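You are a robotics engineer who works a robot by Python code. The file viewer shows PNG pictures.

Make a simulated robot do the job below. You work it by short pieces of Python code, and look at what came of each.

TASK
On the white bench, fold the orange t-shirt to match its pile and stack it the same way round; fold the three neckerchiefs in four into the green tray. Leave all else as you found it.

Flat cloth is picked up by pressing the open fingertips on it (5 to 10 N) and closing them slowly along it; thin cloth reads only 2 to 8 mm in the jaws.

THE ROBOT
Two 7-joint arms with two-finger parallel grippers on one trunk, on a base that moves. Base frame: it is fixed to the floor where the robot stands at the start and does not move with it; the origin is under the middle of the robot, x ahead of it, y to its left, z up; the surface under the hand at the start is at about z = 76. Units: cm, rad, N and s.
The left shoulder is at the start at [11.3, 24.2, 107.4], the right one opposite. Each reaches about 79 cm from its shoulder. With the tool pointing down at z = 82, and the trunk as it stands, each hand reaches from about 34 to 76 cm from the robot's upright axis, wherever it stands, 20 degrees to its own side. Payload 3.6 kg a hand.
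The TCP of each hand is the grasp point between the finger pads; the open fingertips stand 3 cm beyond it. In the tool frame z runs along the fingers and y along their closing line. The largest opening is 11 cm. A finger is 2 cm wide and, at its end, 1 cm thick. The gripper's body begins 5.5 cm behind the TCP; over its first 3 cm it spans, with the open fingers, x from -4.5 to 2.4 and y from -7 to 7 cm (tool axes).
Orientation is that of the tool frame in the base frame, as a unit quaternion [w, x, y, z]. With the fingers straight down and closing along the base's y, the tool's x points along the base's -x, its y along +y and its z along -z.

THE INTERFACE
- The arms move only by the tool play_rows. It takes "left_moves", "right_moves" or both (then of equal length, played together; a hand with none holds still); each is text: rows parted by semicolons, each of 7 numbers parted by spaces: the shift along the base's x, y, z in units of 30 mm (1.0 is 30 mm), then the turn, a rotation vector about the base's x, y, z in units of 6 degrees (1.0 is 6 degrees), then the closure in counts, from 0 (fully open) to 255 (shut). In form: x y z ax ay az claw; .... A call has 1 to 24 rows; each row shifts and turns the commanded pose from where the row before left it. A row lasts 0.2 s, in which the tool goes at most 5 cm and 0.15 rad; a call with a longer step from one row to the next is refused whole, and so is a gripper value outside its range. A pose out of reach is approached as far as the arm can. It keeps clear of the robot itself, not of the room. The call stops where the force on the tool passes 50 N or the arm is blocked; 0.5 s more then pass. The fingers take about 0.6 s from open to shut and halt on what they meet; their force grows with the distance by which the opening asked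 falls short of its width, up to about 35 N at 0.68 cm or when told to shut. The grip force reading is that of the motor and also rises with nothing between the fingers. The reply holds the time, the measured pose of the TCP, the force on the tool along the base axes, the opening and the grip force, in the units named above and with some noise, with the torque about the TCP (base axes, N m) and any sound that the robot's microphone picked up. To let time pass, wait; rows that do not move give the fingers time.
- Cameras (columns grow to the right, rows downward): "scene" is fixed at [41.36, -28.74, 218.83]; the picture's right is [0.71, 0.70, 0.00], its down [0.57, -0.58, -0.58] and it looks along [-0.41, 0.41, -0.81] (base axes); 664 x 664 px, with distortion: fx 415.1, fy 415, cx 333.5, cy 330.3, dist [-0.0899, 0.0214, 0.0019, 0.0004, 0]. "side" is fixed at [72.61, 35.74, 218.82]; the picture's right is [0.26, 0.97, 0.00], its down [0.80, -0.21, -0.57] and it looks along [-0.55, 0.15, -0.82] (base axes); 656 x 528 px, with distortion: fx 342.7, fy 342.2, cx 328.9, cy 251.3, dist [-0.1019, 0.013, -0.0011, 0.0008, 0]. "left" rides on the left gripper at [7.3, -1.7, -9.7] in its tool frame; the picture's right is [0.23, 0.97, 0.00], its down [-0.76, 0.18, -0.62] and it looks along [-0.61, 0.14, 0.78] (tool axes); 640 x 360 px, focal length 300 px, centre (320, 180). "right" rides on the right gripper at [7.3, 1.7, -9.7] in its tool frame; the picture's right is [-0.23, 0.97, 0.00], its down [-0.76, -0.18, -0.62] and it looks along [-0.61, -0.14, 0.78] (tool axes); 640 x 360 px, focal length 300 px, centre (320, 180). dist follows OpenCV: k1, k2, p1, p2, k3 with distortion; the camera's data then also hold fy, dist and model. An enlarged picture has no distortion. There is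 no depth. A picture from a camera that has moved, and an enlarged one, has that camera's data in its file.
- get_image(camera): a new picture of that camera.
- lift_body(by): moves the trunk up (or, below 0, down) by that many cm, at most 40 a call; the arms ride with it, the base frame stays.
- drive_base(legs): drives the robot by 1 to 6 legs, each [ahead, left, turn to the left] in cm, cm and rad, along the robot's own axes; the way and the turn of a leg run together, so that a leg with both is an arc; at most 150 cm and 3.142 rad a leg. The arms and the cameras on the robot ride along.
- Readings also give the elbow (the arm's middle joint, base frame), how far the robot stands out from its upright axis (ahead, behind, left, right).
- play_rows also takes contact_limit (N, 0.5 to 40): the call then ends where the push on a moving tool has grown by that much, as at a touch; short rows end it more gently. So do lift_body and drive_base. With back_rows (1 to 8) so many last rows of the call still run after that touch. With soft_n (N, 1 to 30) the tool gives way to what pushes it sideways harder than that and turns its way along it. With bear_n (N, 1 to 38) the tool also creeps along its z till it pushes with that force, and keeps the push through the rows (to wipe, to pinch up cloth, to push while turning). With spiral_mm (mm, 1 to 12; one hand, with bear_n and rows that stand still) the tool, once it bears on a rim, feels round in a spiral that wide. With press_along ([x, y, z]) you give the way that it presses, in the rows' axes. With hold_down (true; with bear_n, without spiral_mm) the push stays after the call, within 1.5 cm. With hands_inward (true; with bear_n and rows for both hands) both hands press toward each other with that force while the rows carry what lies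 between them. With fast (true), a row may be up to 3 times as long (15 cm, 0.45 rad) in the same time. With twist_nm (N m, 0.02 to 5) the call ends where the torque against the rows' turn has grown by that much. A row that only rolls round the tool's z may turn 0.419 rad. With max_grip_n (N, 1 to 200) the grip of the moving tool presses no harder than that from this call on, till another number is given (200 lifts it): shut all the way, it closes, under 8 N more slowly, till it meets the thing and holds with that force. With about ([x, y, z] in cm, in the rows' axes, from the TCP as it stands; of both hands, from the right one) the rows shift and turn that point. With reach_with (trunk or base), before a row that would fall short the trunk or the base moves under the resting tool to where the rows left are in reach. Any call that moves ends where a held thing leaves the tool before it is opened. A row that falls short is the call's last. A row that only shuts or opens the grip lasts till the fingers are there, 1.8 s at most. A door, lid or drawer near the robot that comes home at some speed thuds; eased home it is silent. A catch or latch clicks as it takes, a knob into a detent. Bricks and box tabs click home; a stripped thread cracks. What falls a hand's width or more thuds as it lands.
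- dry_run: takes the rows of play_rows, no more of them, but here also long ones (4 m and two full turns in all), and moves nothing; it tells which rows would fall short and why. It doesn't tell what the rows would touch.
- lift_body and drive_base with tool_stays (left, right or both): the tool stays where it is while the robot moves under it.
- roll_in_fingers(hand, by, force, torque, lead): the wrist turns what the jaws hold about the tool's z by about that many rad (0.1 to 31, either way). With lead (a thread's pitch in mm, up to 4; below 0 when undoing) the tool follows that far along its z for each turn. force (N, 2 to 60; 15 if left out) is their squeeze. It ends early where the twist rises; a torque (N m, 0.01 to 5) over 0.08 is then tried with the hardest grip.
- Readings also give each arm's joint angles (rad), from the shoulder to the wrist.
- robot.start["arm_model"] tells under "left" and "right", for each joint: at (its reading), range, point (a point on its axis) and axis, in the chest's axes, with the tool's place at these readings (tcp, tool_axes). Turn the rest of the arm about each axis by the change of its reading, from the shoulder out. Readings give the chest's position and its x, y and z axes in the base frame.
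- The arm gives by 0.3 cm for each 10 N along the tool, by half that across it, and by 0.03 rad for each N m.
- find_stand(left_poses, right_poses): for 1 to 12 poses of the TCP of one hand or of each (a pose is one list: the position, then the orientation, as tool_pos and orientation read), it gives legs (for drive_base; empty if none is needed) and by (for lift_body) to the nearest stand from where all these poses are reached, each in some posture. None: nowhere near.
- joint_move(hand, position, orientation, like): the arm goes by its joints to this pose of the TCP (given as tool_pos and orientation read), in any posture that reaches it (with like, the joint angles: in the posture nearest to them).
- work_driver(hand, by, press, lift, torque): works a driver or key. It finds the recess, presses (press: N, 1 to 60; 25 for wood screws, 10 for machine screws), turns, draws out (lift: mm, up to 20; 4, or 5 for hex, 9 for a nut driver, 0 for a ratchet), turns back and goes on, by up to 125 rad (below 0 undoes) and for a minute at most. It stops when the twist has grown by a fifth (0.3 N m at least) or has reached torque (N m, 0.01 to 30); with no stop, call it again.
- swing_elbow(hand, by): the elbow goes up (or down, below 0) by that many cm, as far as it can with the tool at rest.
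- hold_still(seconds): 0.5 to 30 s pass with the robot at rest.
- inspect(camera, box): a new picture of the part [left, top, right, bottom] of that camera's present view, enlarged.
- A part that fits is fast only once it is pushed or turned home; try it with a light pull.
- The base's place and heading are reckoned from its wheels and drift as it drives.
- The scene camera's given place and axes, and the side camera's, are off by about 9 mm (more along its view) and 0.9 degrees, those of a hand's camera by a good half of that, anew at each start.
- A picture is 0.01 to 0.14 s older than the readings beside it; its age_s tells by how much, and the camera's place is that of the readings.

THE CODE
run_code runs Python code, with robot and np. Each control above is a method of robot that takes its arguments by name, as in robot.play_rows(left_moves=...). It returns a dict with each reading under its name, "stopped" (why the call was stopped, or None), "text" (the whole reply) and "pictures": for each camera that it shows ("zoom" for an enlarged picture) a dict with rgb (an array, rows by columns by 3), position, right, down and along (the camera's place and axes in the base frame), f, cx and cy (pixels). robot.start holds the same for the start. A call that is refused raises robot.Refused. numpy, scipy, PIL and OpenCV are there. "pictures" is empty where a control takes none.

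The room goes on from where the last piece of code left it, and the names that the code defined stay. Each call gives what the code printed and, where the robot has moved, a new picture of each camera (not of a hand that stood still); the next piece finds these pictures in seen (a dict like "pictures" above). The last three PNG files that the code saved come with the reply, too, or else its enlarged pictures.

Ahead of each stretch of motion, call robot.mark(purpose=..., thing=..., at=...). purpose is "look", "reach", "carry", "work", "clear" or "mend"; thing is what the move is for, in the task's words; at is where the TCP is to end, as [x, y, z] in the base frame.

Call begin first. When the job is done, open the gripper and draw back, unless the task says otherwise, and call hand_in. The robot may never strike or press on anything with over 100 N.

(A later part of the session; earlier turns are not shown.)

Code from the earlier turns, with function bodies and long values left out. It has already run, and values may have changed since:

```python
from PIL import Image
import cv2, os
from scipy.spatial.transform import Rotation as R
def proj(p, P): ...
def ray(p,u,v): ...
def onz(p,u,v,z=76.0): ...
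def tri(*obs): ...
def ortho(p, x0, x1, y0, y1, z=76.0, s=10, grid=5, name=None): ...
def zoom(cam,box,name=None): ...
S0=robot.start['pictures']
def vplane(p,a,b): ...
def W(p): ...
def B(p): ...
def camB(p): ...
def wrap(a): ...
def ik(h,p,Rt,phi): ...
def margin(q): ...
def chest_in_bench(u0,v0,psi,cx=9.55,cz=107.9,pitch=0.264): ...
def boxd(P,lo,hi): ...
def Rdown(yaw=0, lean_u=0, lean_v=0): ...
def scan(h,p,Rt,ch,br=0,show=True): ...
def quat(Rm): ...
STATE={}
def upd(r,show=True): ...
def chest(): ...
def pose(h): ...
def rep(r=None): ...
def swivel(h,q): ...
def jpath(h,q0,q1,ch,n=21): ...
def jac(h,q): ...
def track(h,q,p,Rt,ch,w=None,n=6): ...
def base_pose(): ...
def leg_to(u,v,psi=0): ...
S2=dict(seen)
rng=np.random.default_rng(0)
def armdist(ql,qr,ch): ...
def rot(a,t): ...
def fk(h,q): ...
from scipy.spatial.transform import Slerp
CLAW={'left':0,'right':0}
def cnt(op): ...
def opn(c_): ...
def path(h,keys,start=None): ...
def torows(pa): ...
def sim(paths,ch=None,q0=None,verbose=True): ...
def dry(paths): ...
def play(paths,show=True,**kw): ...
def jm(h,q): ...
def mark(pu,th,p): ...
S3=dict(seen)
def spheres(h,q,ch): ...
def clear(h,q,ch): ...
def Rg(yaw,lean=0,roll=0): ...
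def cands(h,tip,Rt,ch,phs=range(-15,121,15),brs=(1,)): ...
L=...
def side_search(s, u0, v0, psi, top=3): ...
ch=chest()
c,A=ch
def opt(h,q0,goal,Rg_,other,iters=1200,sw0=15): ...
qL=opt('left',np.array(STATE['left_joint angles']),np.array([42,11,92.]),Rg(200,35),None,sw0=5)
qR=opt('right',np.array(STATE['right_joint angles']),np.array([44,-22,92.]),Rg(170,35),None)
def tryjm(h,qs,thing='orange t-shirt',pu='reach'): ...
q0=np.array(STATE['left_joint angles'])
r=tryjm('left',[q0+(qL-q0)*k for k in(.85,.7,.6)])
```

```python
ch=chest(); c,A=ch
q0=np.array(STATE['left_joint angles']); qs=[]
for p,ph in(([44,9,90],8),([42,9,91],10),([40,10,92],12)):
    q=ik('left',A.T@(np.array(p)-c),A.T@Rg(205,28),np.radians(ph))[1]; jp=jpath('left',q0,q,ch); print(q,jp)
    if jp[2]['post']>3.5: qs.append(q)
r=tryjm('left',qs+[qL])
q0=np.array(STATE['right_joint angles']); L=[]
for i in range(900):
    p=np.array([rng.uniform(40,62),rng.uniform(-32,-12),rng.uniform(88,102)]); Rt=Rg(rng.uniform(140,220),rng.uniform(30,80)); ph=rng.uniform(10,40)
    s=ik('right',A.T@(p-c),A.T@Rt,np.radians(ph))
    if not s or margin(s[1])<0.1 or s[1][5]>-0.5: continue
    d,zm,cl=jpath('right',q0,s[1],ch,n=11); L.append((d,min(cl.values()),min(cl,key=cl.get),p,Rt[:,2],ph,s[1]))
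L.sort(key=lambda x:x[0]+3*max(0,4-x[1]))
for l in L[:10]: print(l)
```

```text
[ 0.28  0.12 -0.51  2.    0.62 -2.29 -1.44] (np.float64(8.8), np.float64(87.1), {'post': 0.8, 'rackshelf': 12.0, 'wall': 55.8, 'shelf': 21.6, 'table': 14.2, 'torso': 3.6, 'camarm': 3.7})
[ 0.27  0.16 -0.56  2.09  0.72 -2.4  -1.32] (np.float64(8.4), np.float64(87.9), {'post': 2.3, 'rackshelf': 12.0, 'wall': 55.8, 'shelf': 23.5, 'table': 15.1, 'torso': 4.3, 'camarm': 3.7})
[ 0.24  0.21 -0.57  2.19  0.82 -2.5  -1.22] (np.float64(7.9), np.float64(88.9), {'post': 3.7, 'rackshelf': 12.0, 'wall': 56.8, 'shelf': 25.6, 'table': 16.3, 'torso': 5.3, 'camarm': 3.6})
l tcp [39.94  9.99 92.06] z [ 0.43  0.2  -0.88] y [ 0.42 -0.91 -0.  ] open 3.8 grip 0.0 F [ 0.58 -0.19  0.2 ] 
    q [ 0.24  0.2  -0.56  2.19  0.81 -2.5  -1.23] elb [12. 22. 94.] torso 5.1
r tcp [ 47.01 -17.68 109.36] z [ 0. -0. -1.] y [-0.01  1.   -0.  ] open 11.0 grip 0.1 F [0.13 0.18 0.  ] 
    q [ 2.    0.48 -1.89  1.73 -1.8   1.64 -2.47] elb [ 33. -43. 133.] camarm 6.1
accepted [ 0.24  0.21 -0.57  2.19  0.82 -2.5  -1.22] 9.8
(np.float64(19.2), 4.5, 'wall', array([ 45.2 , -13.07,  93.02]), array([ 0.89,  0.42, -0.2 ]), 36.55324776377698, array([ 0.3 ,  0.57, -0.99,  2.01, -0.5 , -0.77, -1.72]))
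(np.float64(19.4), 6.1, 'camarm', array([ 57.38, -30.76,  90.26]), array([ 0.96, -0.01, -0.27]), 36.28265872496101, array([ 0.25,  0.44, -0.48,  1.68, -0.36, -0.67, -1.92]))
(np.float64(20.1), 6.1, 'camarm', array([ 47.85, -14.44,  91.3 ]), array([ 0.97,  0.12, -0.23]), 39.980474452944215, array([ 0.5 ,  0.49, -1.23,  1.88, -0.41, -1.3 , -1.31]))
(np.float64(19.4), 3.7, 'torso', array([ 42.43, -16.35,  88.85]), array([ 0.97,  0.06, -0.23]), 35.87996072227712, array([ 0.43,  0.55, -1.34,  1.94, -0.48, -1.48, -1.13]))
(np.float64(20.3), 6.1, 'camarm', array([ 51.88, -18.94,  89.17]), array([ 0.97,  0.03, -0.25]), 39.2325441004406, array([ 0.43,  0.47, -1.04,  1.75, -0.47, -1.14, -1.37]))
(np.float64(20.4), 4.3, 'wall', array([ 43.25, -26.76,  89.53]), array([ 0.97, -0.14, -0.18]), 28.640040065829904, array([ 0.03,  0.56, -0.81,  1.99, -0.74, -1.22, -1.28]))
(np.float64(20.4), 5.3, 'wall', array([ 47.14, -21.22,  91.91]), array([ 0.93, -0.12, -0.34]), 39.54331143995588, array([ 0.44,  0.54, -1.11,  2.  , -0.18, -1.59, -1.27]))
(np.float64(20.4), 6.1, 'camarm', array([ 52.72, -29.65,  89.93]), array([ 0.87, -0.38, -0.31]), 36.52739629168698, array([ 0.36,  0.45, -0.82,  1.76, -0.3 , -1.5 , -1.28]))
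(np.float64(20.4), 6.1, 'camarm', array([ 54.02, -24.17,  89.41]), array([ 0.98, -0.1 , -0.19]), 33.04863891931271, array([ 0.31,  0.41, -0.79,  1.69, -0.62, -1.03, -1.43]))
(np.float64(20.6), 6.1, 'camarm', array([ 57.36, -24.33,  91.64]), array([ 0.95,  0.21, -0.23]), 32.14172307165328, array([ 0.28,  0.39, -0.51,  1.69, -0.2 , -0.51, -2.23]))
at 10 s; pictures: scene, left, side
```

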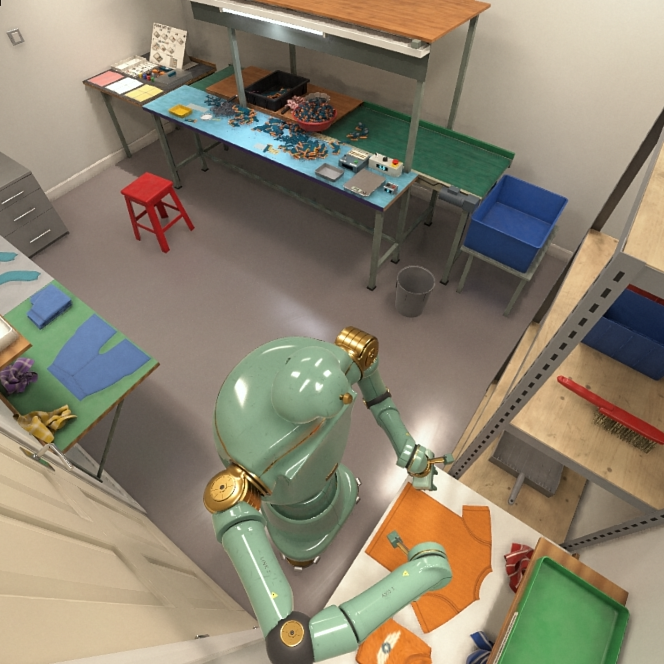

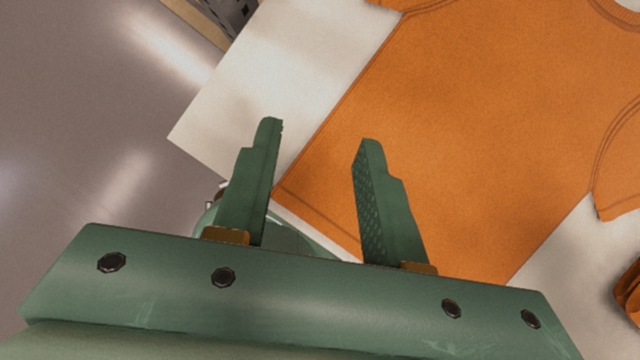

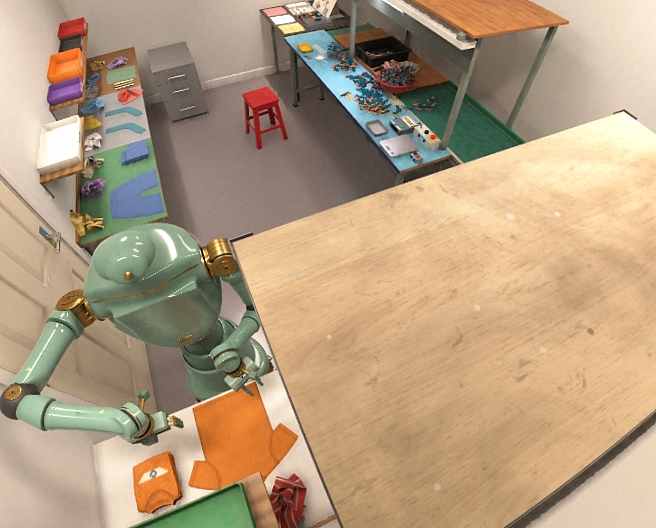

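```python
S4=dict(seen)
q0=np.array(STATE['right_joint angles'])
qRf=ik('right',A.T@(np.array([44,-22,91])-c),A.T@Rg(165,30),np.radians(12))[1]
for k in np.linspace(0,1,11):
    q=q0+(qRf-q0)*k; t,Rt,pts,_=fk('right',q); d=clear('right',q,ch); print(round(k,1),q,c+A@t,(A@Rt)[:,2],{a:round(float(b),1) for a,b in d.items() if b<12},round(armdist(np.array(STATE['left_joint angles']),q,ch)))
for k in(.5,.6,.7):
    qv=q0+(qRf-q0)*k; print(k,jpath('right',q0,qv,ch)[:2],jpath('right',qv,qRf,ch)[:2])
```

```text
0.0 [ 2.    0.48 -1.89  1.73 -1.8   1.64 -2.47] [ 46.94 -17.61 109.57] [ 0.01 -0.   -1.  ] {'wall': 7.3, 'camarm': 6.1} 18
0.1 [ 1.83  0.45 -1.75  1.76 -1.55  1.26 -2.38] [ 43.3   -7.38 108.2 ] [-0.11  0.41 -0.91] {'wall': 8.3, 'camarm': 6.8} 11
0.2 [ 1.66  0.42 -1.62  1.8  -1.31  0.87 -2.29] [ 39.9    1.14 111.01] [-0.2   0.75 -0.63] {'wall': 9.2, 'camarm': 7.6} 8
0.3 [ 1.48  0.39 -1.48  1.83 -1.06  0.49 -2.2 ] [ 38.97   6.33 116.54] [-0.16  0.96 -0.23] {'wall': 10.1, 'camarm': 8.3} 4
0.4 [ 1.31  0.36 -1.35  1.87 -0.82  0.1  -2.11] [ 41.47   7.53 121.89] [0.05 0.99 0.14] {'wall': 10.9, 'camarm': 8.8} 4
0.5 [ 1.14  0.33 -1.21  1.9  -0.57 -0.29 -2.03] [ 46.55   5.15 124.19] [0.38 0.86 0.34] {'wall': 11.7, 'torso': 11.2, 'camarm': 9.0} 7
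0.6 [ 0.97  0.3  -1.08  1.94 -0.33 -0.67 -1.94] [ 51.95   0.33 121.9 ] [0.71 0.64 0.29] {'torso': 10.0, 'camarm': 8.9} 9
0.7 [ 0.8   0.27 -0.94  1.97 -0.08 -1.06 -1.85] [ 55.19  -5.57 115.41] [0.92 0.4  0.04] {'torso': 8.7, 'camarm': 8.6} 11
0.8 [ 0.62  0.24 -0.81  2.    0.16 -1.44 -1.76] [ 54.75 -11.5  106.66] [ 0.93  0.17 -0.31] {'torso': 7.2, 'camarm': 8.2} 12
0.9 [ 0.45  0.21 -0.67  2.04  0.41 -1.83 -1.67] [ 50.6  -16.98  97.99] [ 0.76  0.   -0.64] {'torso': 5.9, 'camarm': 7.6} 13
1.0 [ 0.28  0.18 -0.54  2.07  0.65 -2.21 -1.58] [ 43.92 -22.05  91.09] [ 0.48 -0.13 -0.87] {'torso': 4.9, 'camarm': 7.2} 16
0.5 (np.float64(11.4), np.float64(108.1)) (np.float64(10.3), np.float64(91.1))
0.6 (np.float64(15.4), np.float64(108.1)) (np.float64(6.8), np.float64(91.1))
0.7 (np.float64(20.5), np.float64(108.2)) (np.float64(3.7), np.float64(91.1))
at 10 s; pictures: none, as the robot has not moved
```

```python
ql=np.array(STATE['left_joint angles'])
def seglen(h,a,b,n=8):
    P=np.array([fk(h,a+(b-a)*k)[0] for k in np.linspace(0,1,n)]); return np.linalg.norm(np.diff(P,axis=0),axis=1).sum()
def cost(qv):
    if margin(qv)<.1: return 1e3
    co=0
    for a,b in((q0,qv),(qv,qRf)):
        d,zm,cl=jpath('right',a,b,ch,n=8); ad=min(armdist(ql,a+(b-a)*k,ch) for k in np.linspace(0,1,6))
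        co+=3*max(0,d-15)+3*max(0,7-cl['wall'])+3*max(0,9-cl['shelf'])+3*max(0,10-cl['table'])+3*max(0,4.5-cl['camarm'])+3*max(0,4.5-cl['torso'])+3*max(0,10-ad)+.2*seglen('right',a,b)+1.0*np.linalg.norm(b-a)
    return co+10*max(0,0.45-abs(qv[5]))
best=q0+(qRf-q0)*.6; cb=cost(best)
for i in range(600):
    q=best+rng.normal(size=7)*rng.choice([.04,.1,.25]); cq=cost(q)
    if cq<cb: best,cb=q,cq
qv=best; print(cb,qv,c+A@fk('right',qv)[0],jpath('right',q0,qv,ch),jpath('right',qv,qRf,ch),seglen('right',q0,qv)+seglen('right',qv,qRf))
print(min(armdist(ql,a+(b-a)*k,ch) for a,b in((q0,qv),(qv,qRf)) for k in np.linspace(0,1,11)))
```

```text
16.80171741033024 [ 0.88  0.49 -1.43  1.5  -0.61 -0.57 -2.  ] [ 57.48 -10.76  90.82] (np.float64(13.3), np.float64(90.8), {'post': 25.9, 'rackshelf': 27.9, 'wall': 7.0, 'shelf': 12.1, 'table': 10.4, 'torso': 12.1, 'camarm': 6.1}) (np.float64(3.2), np.float64(90.8), {'post': 29.5, 'rackshelf': 36.8, 'wall': 7.0, 'shelf': 15.4, 'table': 10.4, 'torso': 4.9, 'camarm': 7.2}) 57.511868181624465
10.674765831477611
at 10 s; pictures: none, as the robot has not moved
```

```python
r=tryjm('right',[qv])
if r is not None and not r['stopped']:
    qRf=ik('right',A.T@(np.array([44,-28,91])-c),A.T@Rg(170,30),np.radians(12))[1]
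    jp=jpath('right',np.array(STATE['right_joint angles']),qRf,chest()); print(jp)
    if min(jp[2].values())>3.5: r=tryjm('right',[qRf])
```

```text
l tcp [39.92 10.07 92.09] z [ 0.43  0.2  -0.88] y [ 0.42 -0.91 -0.  ] open 3.8 grip 0.1 F [ 0.58 -0.19  0.3 ] 
    q [ 0.24  0.2  -0.56  2.2   0.81 -2.51 -1.23] elb [12. 22. 94.] torso 5.1
r tcp [ 57.52 -10.68  90.79] z [ 0.83  0.52 -0.21] y [ 0.51 -0.53  0.68] open 11.0 grip 0.1 F [-0.07  0.21  0.1 ] 
    q [ 0.88  0.49 -1.42  1.5  -0.62 -0.56 -2.  ] elb [ 26. -43. 104.] wall 7.0
accepted [ 0.88  0.49 -1.43  1.5  -0.61 -0.57 -2.  ] 13.4
(np.float64(4.6), np.float64(90.9), {'post': 30.1, 'rackshelf': 36.8, 'wall': 7.0, 'shelf': 15.1, 'table': 10.4, 'torso': 5.5, 'camarm': 8.0})
l tcp [39.92 10.07 92.09] z [ 0.43  0.2  -0.88] y [ 0.42 -0.91 -0.  ] open 3.8 grip 0.2 F [ 0.59 -0.09  0.3 ] 
    q [ 0.24  0.2  -0.56  2.19  0.81 -2.5  -1.23] elb [12. 22. 95.] torso 5.2
r tcp [ 43.91 -28.04  90.97] z [ 0.49 -0.08 -0.87] y [-0.17 -0.99 -0.01] open 11.0 grip 0.1 F [0.33 0.15 0.1 ] 
    q [ 0.17  0.23 -0.31  2.15  0.69 -2.08 -1.91] elb [ 11. -37.  94.] torso 6.1
accepted [ 0.17  0.2  -0.29  2.14  0.67 -2.09 -1.94] 15.6
at 16 s; pictures: scene, right, side
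```

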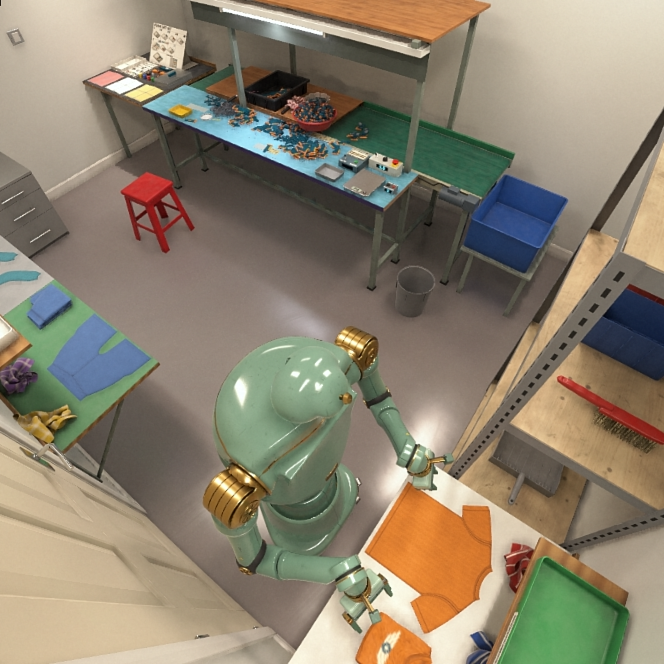

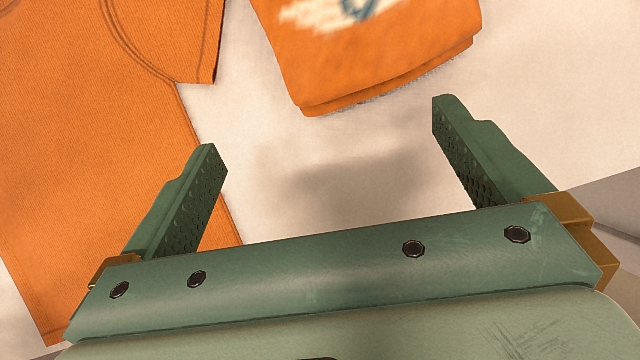

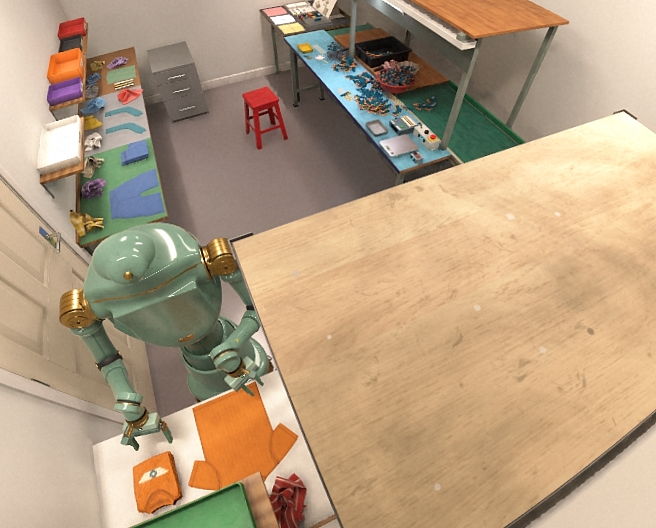

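```python
S5=dict(seen)
ZT=76.2
def orange_mask(im):
    hsv=cv2.cvtColor(im,cv2.COLOR_RGB2HSV); return ((hsv[...,0]>5)&(hsv[...,0]<20)&(hsv[...,1]>140)&(hsv[...,2]>70)).astype(np.uint8)
box=(30,72,-28,24); s_=18
zs2=camB(zoom('scene',[345,470,515,640]))
base=ortho(zs2,*box,z=ZT+.2,s=s_,grid=2)
for p,col in((camB(S3['left']),(255,0,0)),(camB(S4['left']),(255,0,255)),(camB(S5['right']),(0,0,255)),(camB(S2['right']),(0,160,0))):
    m=orange_mask(ortho(p,*box,z=ZT+.2,s=s_,grid=0)); cs,_=cv2.findContours(m,cv2.RETR_EXTERNAL,cv2.CHAIN_APPROX_NONE)
    cv2.drawContours(base,[x for x in cs if len(x)>100],-1,col,1)
Image.fromarray(base).save('a.png')
```

```text
at 16 s; pictures: a.png
```

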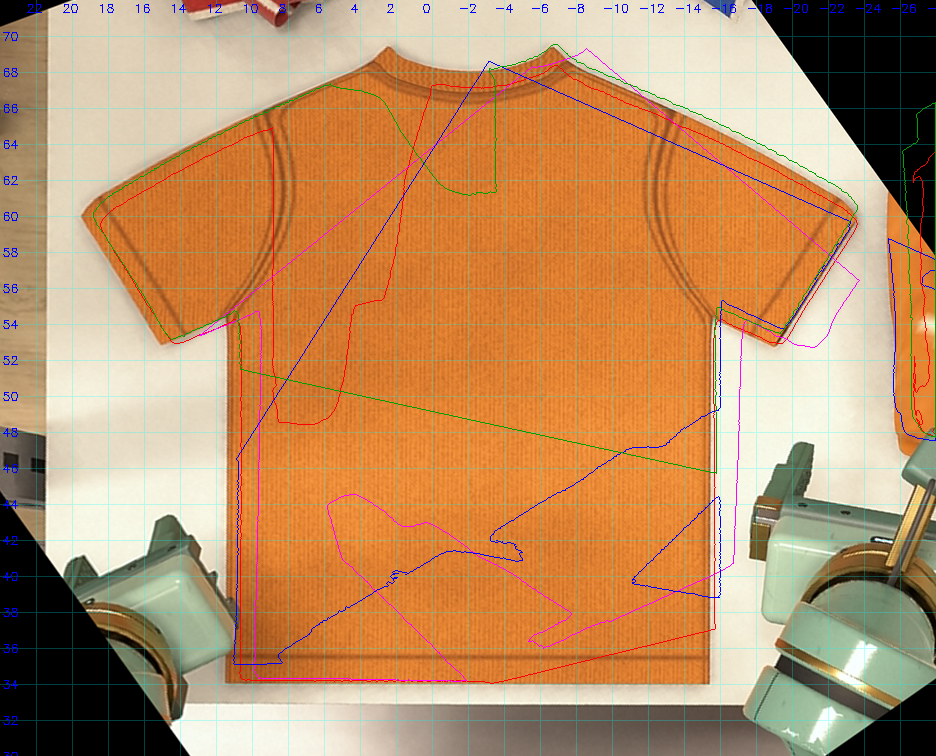

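```python
def toolcam(h,pb):
    p,Rt=pose(h); q=dict(pb); q['position']=Rt.T@(pb['position']-p)
    for k in('right','down','along'): q[k]=Rt.T@pb[k]
    return q
for h,bx,nm in(('left',[200,90,440,270],'a.png'),('right',[130,60,530,285],'b.png')):
    z_=camB(zoom(h,bx)); tc=toolcam(h,z_); op=STATE[h+'_opening']; im=z_['rgb'].copy(); print(h,{k:tc[k] for k in('position','right','down','along')})
    for sg in(1,-1):
        pts=[(1,op/2,3),(1,op/2+1,3),(-1,op/2+1,3),(-1,op/2,3),(1,op/2,3),(1,op/2,-3),(-1,op/2,-3),(-1,op/2,3)]
        uv=proj(tc,[(x,y*sg,z) for x,y,z in pts]); cv2.polylines(im,[uv.round().astype(np.int32)],False,(255,0,0),1)
    Image.fromarray(cv2.resize(im,None,fx=1.6,fy=1.6,interpolation=cv2.INTER_CUBIC)).save(nm)
```

```text
left {'position': array([ 7.3 , -1.72, -9.76]), 'right': array([ 0.23,  0.97, -0.  ]), 'down': array([-0.76,  0.18, -0.62]), 'along': array([-0.61,  0.14,  0.78])}
right {'position': array([ 7.36,  1.67, -9.82]), 'right': array([-0.23,  0.97, -0.  ]), 'down': array([-0.76, -0.18, -0.62]), 'along': array([-0.61, -0.14,  0.78])}
at 16 s; pictures: a.png, b.png
```

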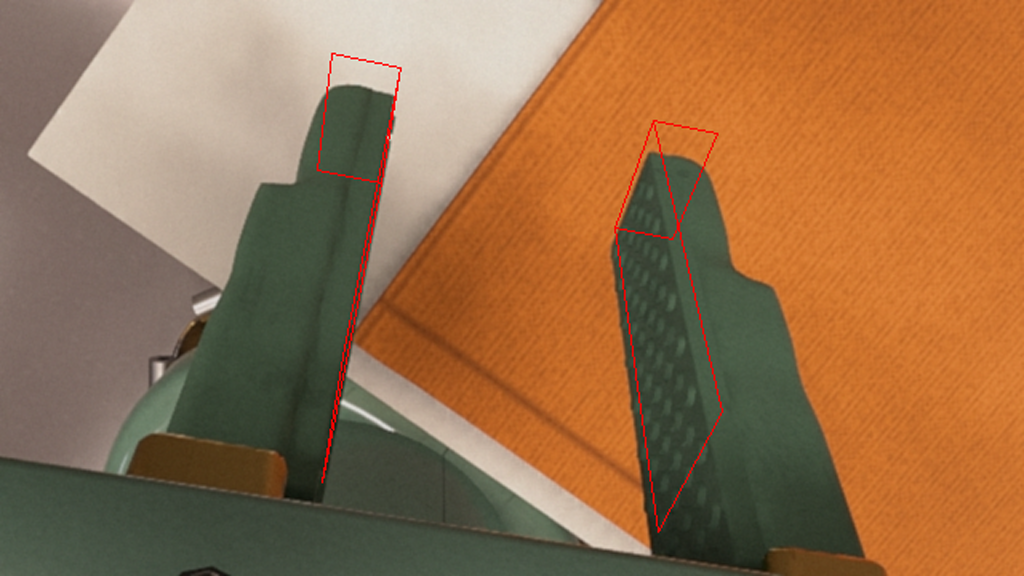

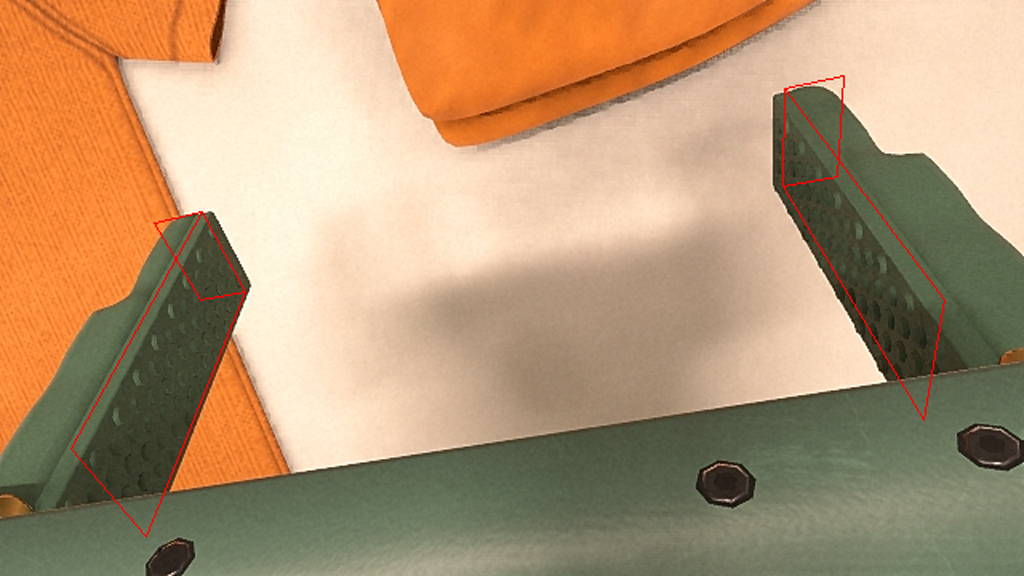

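```python
def tcp(tip,Rt): return np.array(tip,float)-3*Rt[:,2]
def tipof(h):
    p,Rt=pose(h); return p+3*Rt[:,2]
n_=np.array([-.527,.85,0]); cuff=np.array([56.8,16.6,ZT]); G=cuff-2.7*n_
for l in(15,22,28):
    Rt=Rg(212,l); print(l,[(x[0],round(x[2],1),x[3]) for x in cands('left',G+[0,0,.4],Rt,chest(),range(-15,46,15))])
Rt=Rg(212,24)
pl=path('left',[(4,tcp([50,10.5,85],Rg(208,26)),Rg(208,26),4.0),(4,tcp(G+[0,0,3.2],Rt),Rt,4.0)])
sim({'left':pl}); dry({'left':pl})
```

```text
15 [(-15, np.float64(1.7), 'torso'), (0, np.float64(3.5), 'torso'), (15, np.float64(4.4), 'post'), (30, np.float64(2.8), 'post'), (45, np.float64(1.3), 'post')]
22 [(-15, np.float64(0.6), 'torso'), (0, np.float64(2.7), 'torso'), (15, np.float64(4.5), 'post'), (30, np.float64(4.2), 'post'), (45, np.float64(2.7), 'post')]
28 [(-15, np.float64(-0.1), 'torso'), (0, np.float64(2.1), 'torso'), (15, np.float64(4.5), 'torso'), (30, np.float64(4.7), 'post'), (45, np.float64(4.0), 'post')]
sim 8 rows {'l.post': (3.97, 8)}
    left [ 0.71  0.23 -0.69  1.23  0.68 -1.7  -1.51] sw 34
dry: every row is in reach
at 16 s; pictures: scene, side
```

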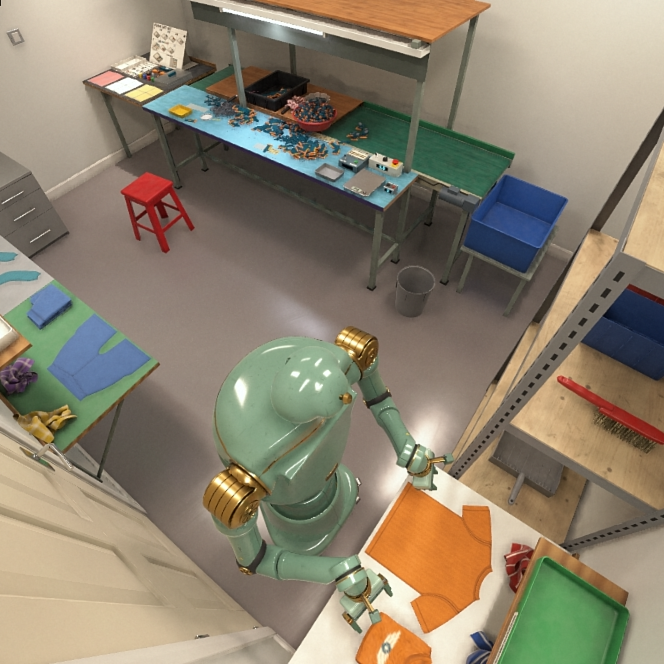

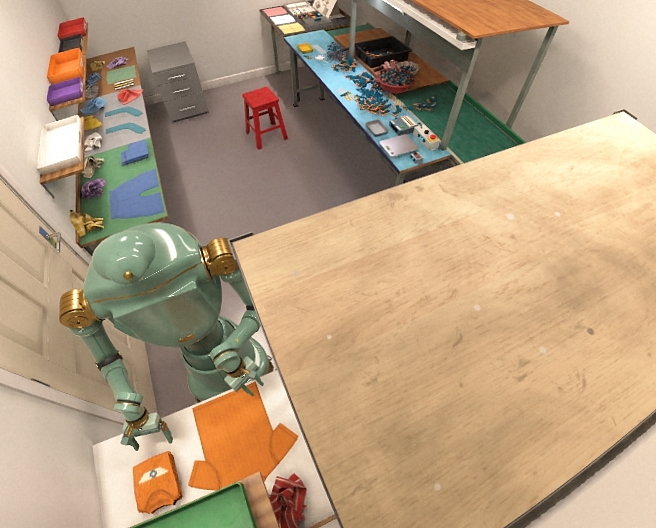

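```python
mark('reach','orange t-shirt',pl[-1][0]); r=play({'left':pl})
def shot(cam): return camB(robot.get_image(camera=cam)['pictures'][cam])
S6={'left':robot.get_image(camera='left')['pictures']['left']}
def markpts(im,box,s,pts,col=(255,0,0)):
    for p in pts: cv2.drawMarker(im,(int((box[3]-p[1])*s),int((box[1]-p[0])*s)),col,cv2.MARKER_CROSS,12,1)
bx=(46,72,2,26); im=ortho(camB(S6['left']),*bx,z=ZT+.2,s=28,grid=2)
t=tipof('left'); y=pose('left')[1][:,1]; markpts(im,bx,28,[t+2*y,t-2*y]); Image.fromarray(im).save('a.png')
```

```text
left joints allow a turn about the tool's z of : [1.745, -2.967]
l tcp [57.16 13.63 82.15] z [ 0.34  0.21 -0.92] y [ 0.53 -0.85 -0.  ] open 4.1 grip 0.1 F [ 0.45 -0.38  0.6 ] 
    q [ 0.71  0.23 -0.69  1.24  0.69 -1.71 -1.51] elb [ 25.  23. 101.] post 3.9
r tcp [ 43.93 -28.02  90.97] z [ 0.49 -0.08 -0.87] y [-0.17 -0.99 -0.  ] open 11.0 grip 0.1 F [0.11 0.08 0.1 ] 
    q [ 0.17  0.23 -0.31  2.14  0.69 -2.08 -1.91] elb [ 11. -37.  94.] torso 6.1
at 18 s; pictures: scene, left, side, a.png
```

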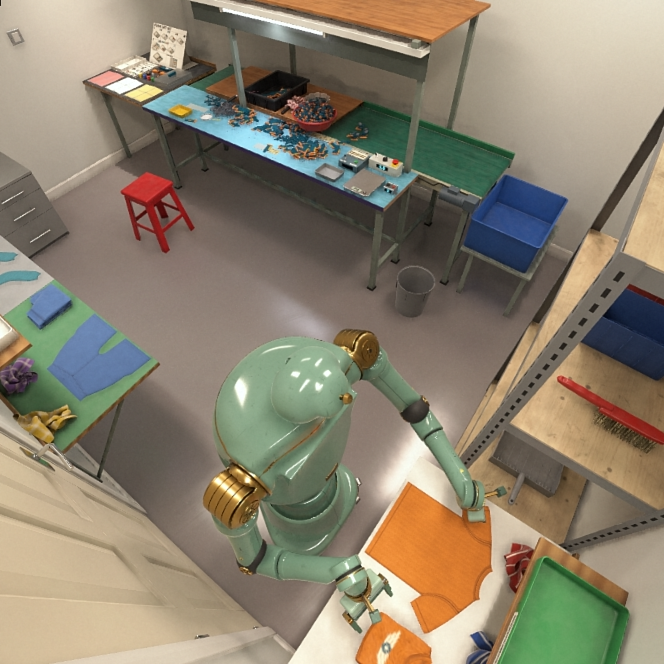

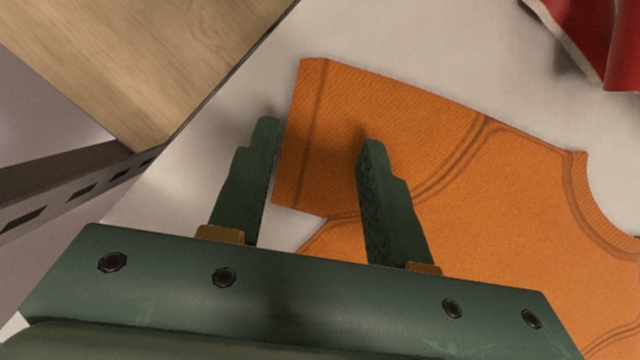

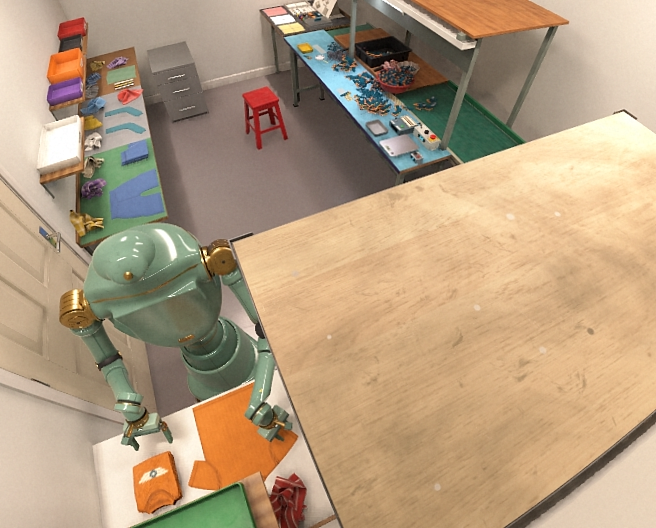

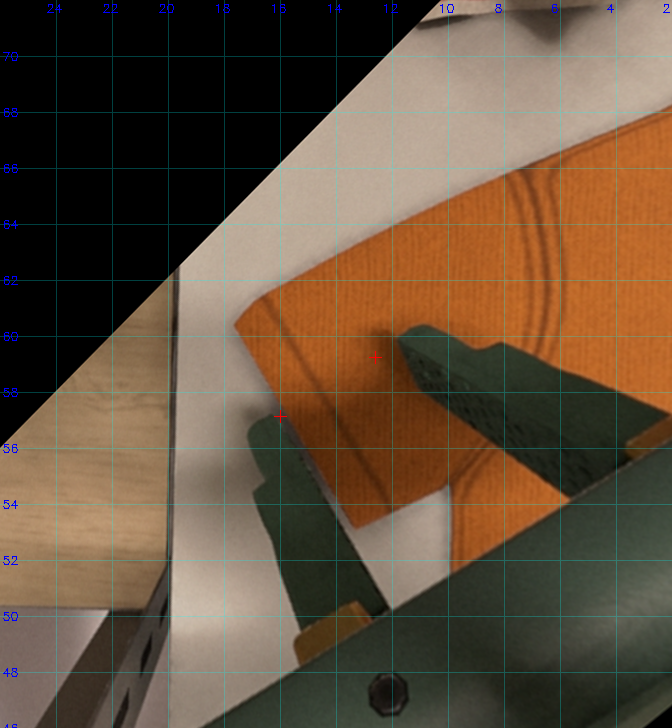

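```python
def touch(h,dxy,dz,lim=3.5,op=None,n=None):
    p,Rt=pose(h); dxy=np.array([dxy[0],dxy[1],0.])
    pa=path(h,[(2,p+dxy+[0,0,-min(1.5,dz*.4)],None,op),(n or 4,p+dxy+[0,0,-dz],None,op)])
    return play({h:pa},contact_limit=lim)
mark('reach','orange t-shirt',pose('left')[0]-0.85*n_+[0,0,-3])
r=touch('left',-0.85*n_,4.2); print(r['text']); print('tip',tipof('left'))
```

```text
STOPPED: stopped in row 5 (left hand): the force on the tool changed by as much as was asked; the commanded pose now lies on the row's line, as far along as the tool got
   left joints allow a turn about the tool's z of : [1.745, -3.316]
   stopped in row 5 (left hand) : the force on the tool changed by as much as was asked; the commanded pose now lies on the row's line, as far along as the tool got
l tcp [57.7  12.9  79.64] z [ 0.34  0.21 -0.92] y [ 0.53 -0.85 -0.  ] open 3.82 grip 0.2 F [ 0.74 -0.42  1.3 ] 
    q [ 0.73  0.2  -0.73  1.11  0.64 -1.58 -1.54] elb [ 26.  22. 101.] post 4.4
r tcp [ 43.91 -28.04  90.98] z [ 0.49 -0.08 -0.87] y [-0.17 -0.99 -0.  ] open 11.0 grip 0.1 F [ 0.33  0.15 -0.1 ] 
    q [ 0.17  0.23 -0.31  2.14  0.69 -2.08 -1.91] elb [ 11. -37.  94.] torso 6.1
t: 19.7
left_tool_pos: [54.93, 21.86, 79.64]
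left_orientation: [-0.073, 0.917, 0.343, 0.192]
left_contact_force: [0.8, -0.3, 1.3]
left_ft_torque: [0.02, 0.07, 0.04]
left_opening: 3.82
left_grip_force: 0.2
left_joint angles: [0.731, 0.199, -0.733, 1.107, 0.637, -1.583, -1.541]
left_elbow: [21.8, 25.5, 101.09]
right_tool_pos: [47.79, -20.74, 90.98]
right_orientation: [0.0, 0.966, -0.006, 0.259]
right_contact_force: [0.3, 0.2, -0.1]
right_ft_torque: [-0.02, 0.05, -0.02]
right_opening: 11.0
right_grip_force: 0.1
right_joint angles: [0.175, 0.229, -0.309, 2.143, 0.693, -2.08, -1.908]
right_elbow: [16.71, -35.03, 94.5]
left joints allow a turn about the tool's z of: [1.745, -3.316]
trunk travel left (down, up): [-36.3, 40.0]
robot x, y, heading: [1.07, -6.85, 0.162]
stands out: [61.0, 28.0, 36.0, 37.0]
chest position: [4.69, -6.2, 124.98]
chest axes: [[0.982, 0.1622, -0.0969], [-0.1629, 0.9866, 0.0001], [0.0956, 0.0157, 0.9953]]
stopped in row 5 (left hand): the force on the tool changed by as much as was asked; the commanded pose now lies on the row's line, as far along as the tool got
tip [58.72 13.54 76.89]
at 20 s; pictures: scene, left, side
```

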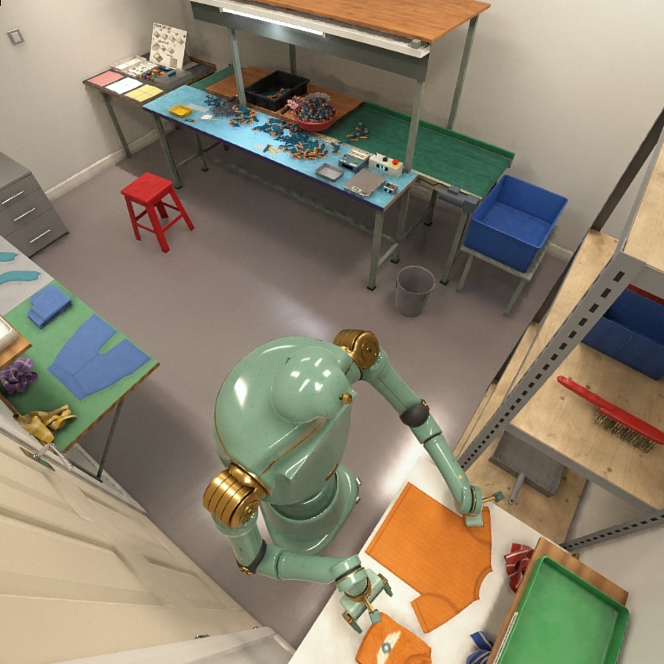

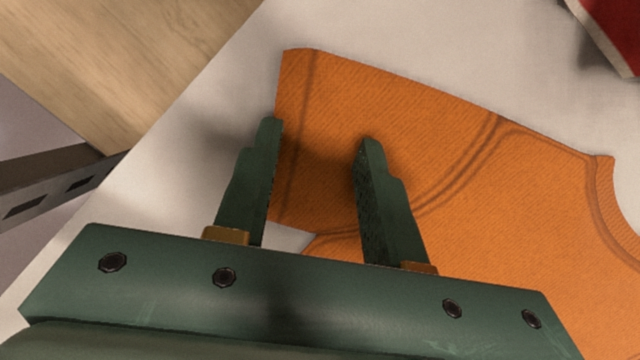

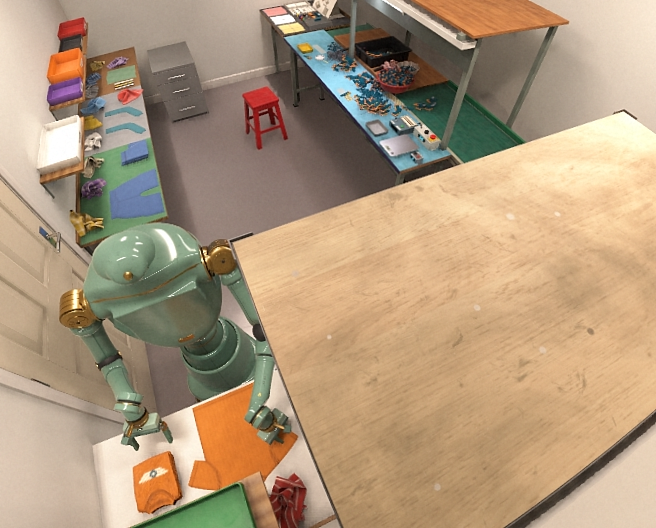

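```python
def pinch(shifts,F=7,pre=4,show=True):
    """shifts: {hand: anchor direction (unit vec toward which the hand moves by half the closure) or zeros}"""
    paths={}
    n=max(int(np.ceil((STATE[h+'_opening']-1.3)/0.6)) for h in shifts); n=max(n,2)
    for h,d in shifts.items():
        p,Rt=pose(h); o0=STATE[h+'_opening']; ops=list(np.linspace(o0,1.35,n+1)[1:])+[0,0,0]; d=np.array(d,float)
        pa=[(p,Rt,CLAW[h])]*(pre+1)
        for o in ops: pa.append((p+d*(o0-max(o,.5))/2,Rt,cnt(o)))
        paths[h]=pa
    return play(paths,bear_n=F,press_along=[0,0,-1],show=show)
mark('work','orange t-shirt',pose('left')[0]-1.7*n_)
r=pinch({'left':-n_}); print('tip',tipof('left'),r['t'])
zz=zoom('left',[200,20,460,260],'a.png')
```

```text
left_mean force : [-0.18, 0.63, 6.2]
   right_mean force : [0.31, 0.17, 0.01]
   left joints allow a turn about the tool's z of : [1.745, -3.491]
l tcp [58.47 11.56 79.6 ] z [ 0.34  0.21 -0.91] y [ 0.53 -0.85  0.  ] open 0.47 grip 6.2 F [0.65 0.91 6.2 ] 
    q [ 0.76  0.16 -0.75  1.04  0.62 -1.55 -1.54] elb [ 26.  20. 102.] post 5.1
r tcp [ 43.89 -28.01  90.99] z [ 0.49 -0.08 -0.87] y [-0.17 -0.99 -0.  ] open 11.0 grip 0.1 F [ 0.24  0.26 -0.1 ] 
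    q [ 0.17  0.23 -0.31  2.14  0.69 -2.08 -1.91] elb [ 11. -37.  94.] torso 6.1
tip [59.51 12.2  76.86] 22.3
at 22 s; pictures: scene, left, side, a.png
```

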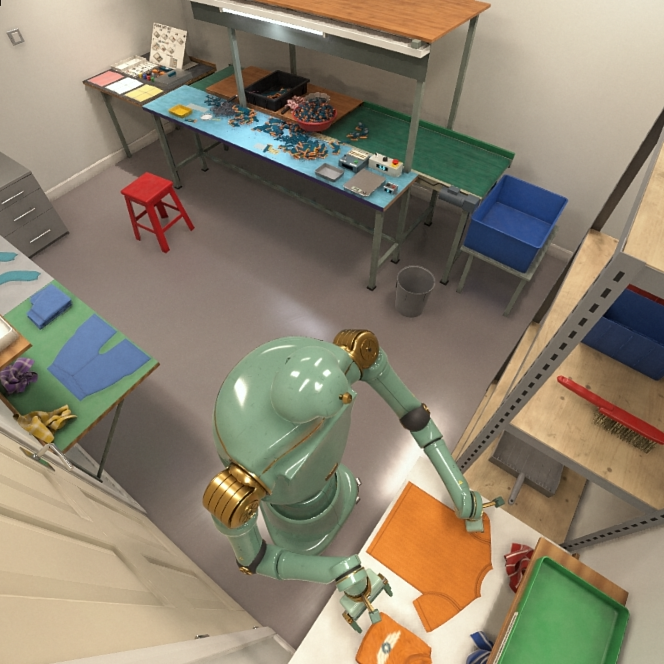

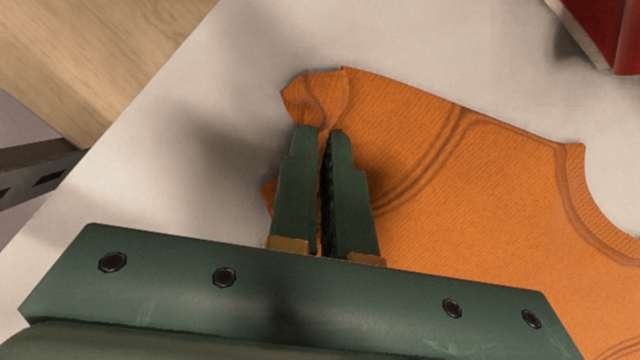

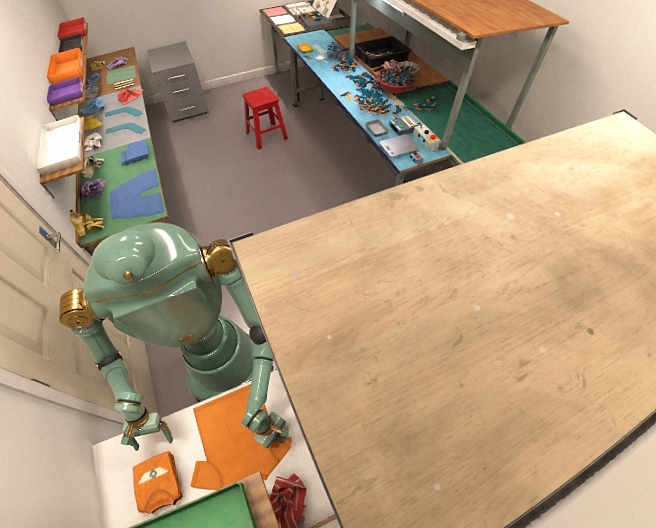

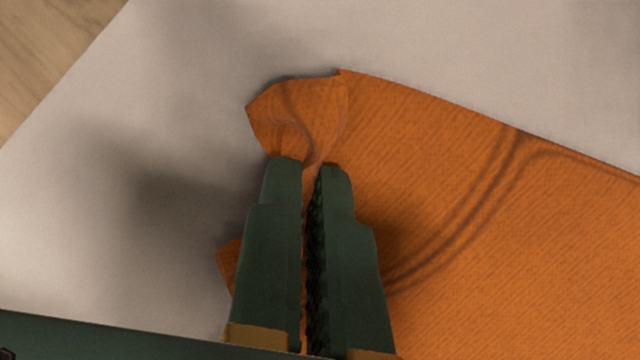

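```python
OFF={'scene':np.array([-.2,.4,0]),'side':np.array([.0,-.5,0])}
def top(cam='scene',box=(30,72,-28,24),s=16,z=None,name='a.png',grid=2):
    z=ZT+.2 if z is None else z
    p=camB(S0[cam]); uv=proj(p,[[u,v,z] for u in box[:2] for v in box[2:]]); H,Wd=p['rgb'].shape[:2]
    b=[max(0,uv[:,0].min()-2),max(0,uv[:,1].min()-2),min(Wd,uv[:,0].max()+2),min(H,uv[:,1].max()+2)]
    zp=camB(zoom(cam,b)); zp['position']=zp['position']-OFF[cam]
    return ortho(zp,*box,z=z,s=s,grid=grid,name=name),zp
box=(30,72,-28,24)
zs2c=dict(zs2); zs2c['position']=zs2['position']-OFF['scene']
m0=orange_mask(ortho(zs2c,*box,z=ZT+.2,s=16,grid=0)); cs0=[x for x in cv2.findContours(m0,cv2.RETR_EXTERNAL,cv2.CHAIN_APPROX_NONE)[0] if len(x)>400]
im,_=top(name=None); cv2.drawContours(im,cs0,-1,(0,0,255),1); Image.fromarray(im).save('a.png')
```

```text
at 22 s; pictures: a.png
```

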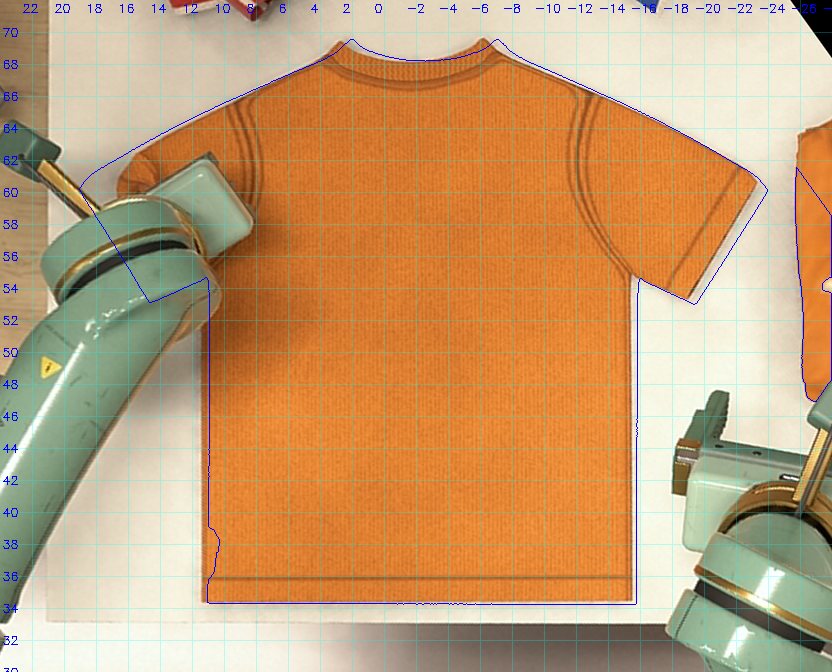

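```python
def arc_path(h,tip1,R1,H,n=12,ease=True):
    p0,R0=pose(h); t0=p0+3*R0[:,2]; tip1=np.array(tip1,float); sl=Slerp([0,1],R.from_matrix([R0,R1])); pa=[(p0,R0,CLAW[h])]
    for i in range(1,n+1):
        k=i/n; s=k-0.35*np.sin(2*np.pi*k)/(2*np.pi) if ease else k; a=np.pi*s
        f=0.75*(1-np.cos(a))/2+0.25*s
        tip=t0+(tip1-t0)*f+[0,0,H*np.sin(a)]; Rt=sl([k]).as_matrix()[0]; pa.append((tip-3*Rt[:,2],Rt,CLAW[h]))
    return pa
R1=Rg(158,26,18)
pl=arc_path('left',[59.5,-2.6,78.0],R1,7.2,n=13)
print(np.array([p+3*Rt[:,2] for p,Rt,_ in pl]))
sim({'left':pl}); t=dry({'left':pl})
```

```text
[[59.51 12.2  76.86]
 [59.51 11.94 78.03]
 [59.51 11.48 79.31]
 [59.51 10.73 80.74]
 [59.51  9.56 82.24]
 [59.5   7.92 83.58]
 [59.5   5.89 84.45]
 [59.5   3.71 84.62]
 [59.5   1.68 84.06]
 [59.5   0.04 82.98]
 [59.5  -1.13 81.66]
 [59.5  -1.88 80.34]
 [59.5  -2.34 79.13]
 [59.5  -2.6  78.  ]]
sim 13 rows {'l.post': (4.98, 1), 'l.torso': (4.1, 13)}
    left [ 0.93 -0.06 -1.08  0.84  0.7  -1.43 -2.3 ] sw 40
dry: every row is in reach
at 22 s; pictures: scene, side
```

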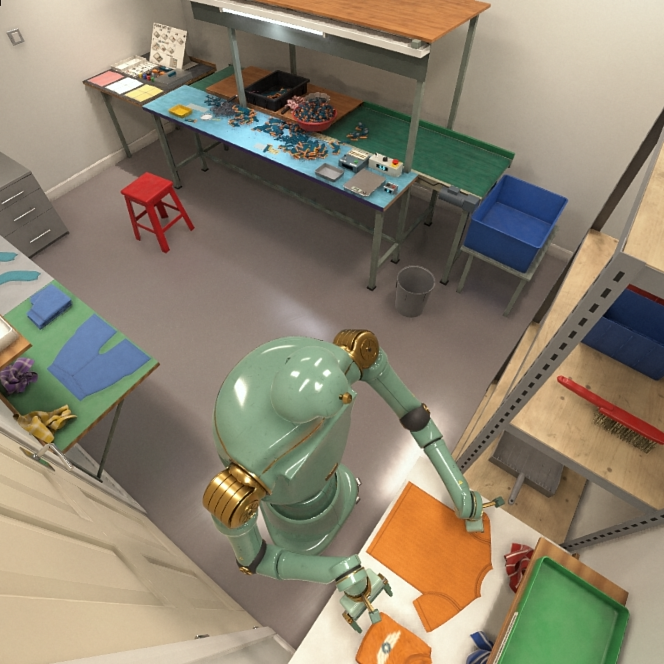

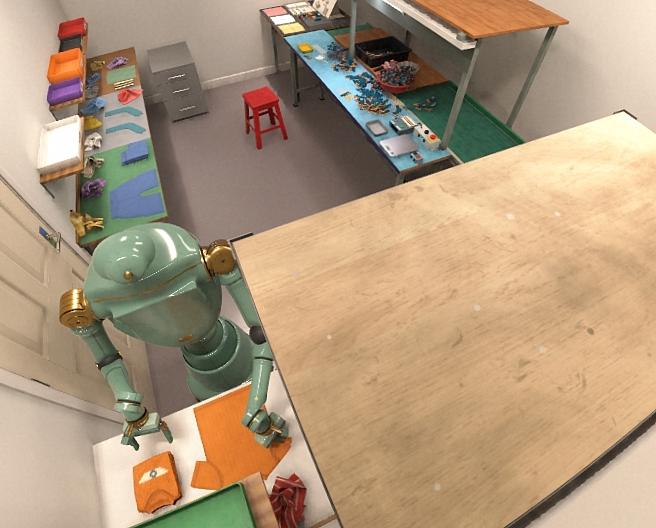

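```python
mark('work','orange t-shirt',pl[-1][0]); r=play({'left':pl})
im,_=top(name=None); cv2.drawContours(im,cs0,-1,(0,0,255),1); Image.fromarray(im).save('a.png')
im,_=top('side',name='b.png')
```

```text
left joints allow a turn about the tool's z of : [0.873, -3.316]
l tcp [58.28 -3.03 80.44] z [ 0.41  0.12 -0.91] y [-0.38 -0.88 -0.29] open 0.43 grip 5.7 F [ 0.51 -0.59  0.7 ] 
    q [ 0.92 -0.07 -1.08  0.83  0.69 -1.43 -2.3 ] elb [ 29.  13. 105.] torso 4.0
r tcp [ 43.93 -28.01  90.98] z [ 0.49 -0.08 -0.87] y [-0.17 -0.99 -0.  ] open 11.0 grip 0.0 F [ 0.38 -0.16  0.2 ] 
    q [ 0.17  0.23 -0.31  2.14  0.69 -2.08 -1.91] elb [ 11. -37.  94.] torso 6.1
at 25 s; pictures: scene, left, side, a.png, b.png
```

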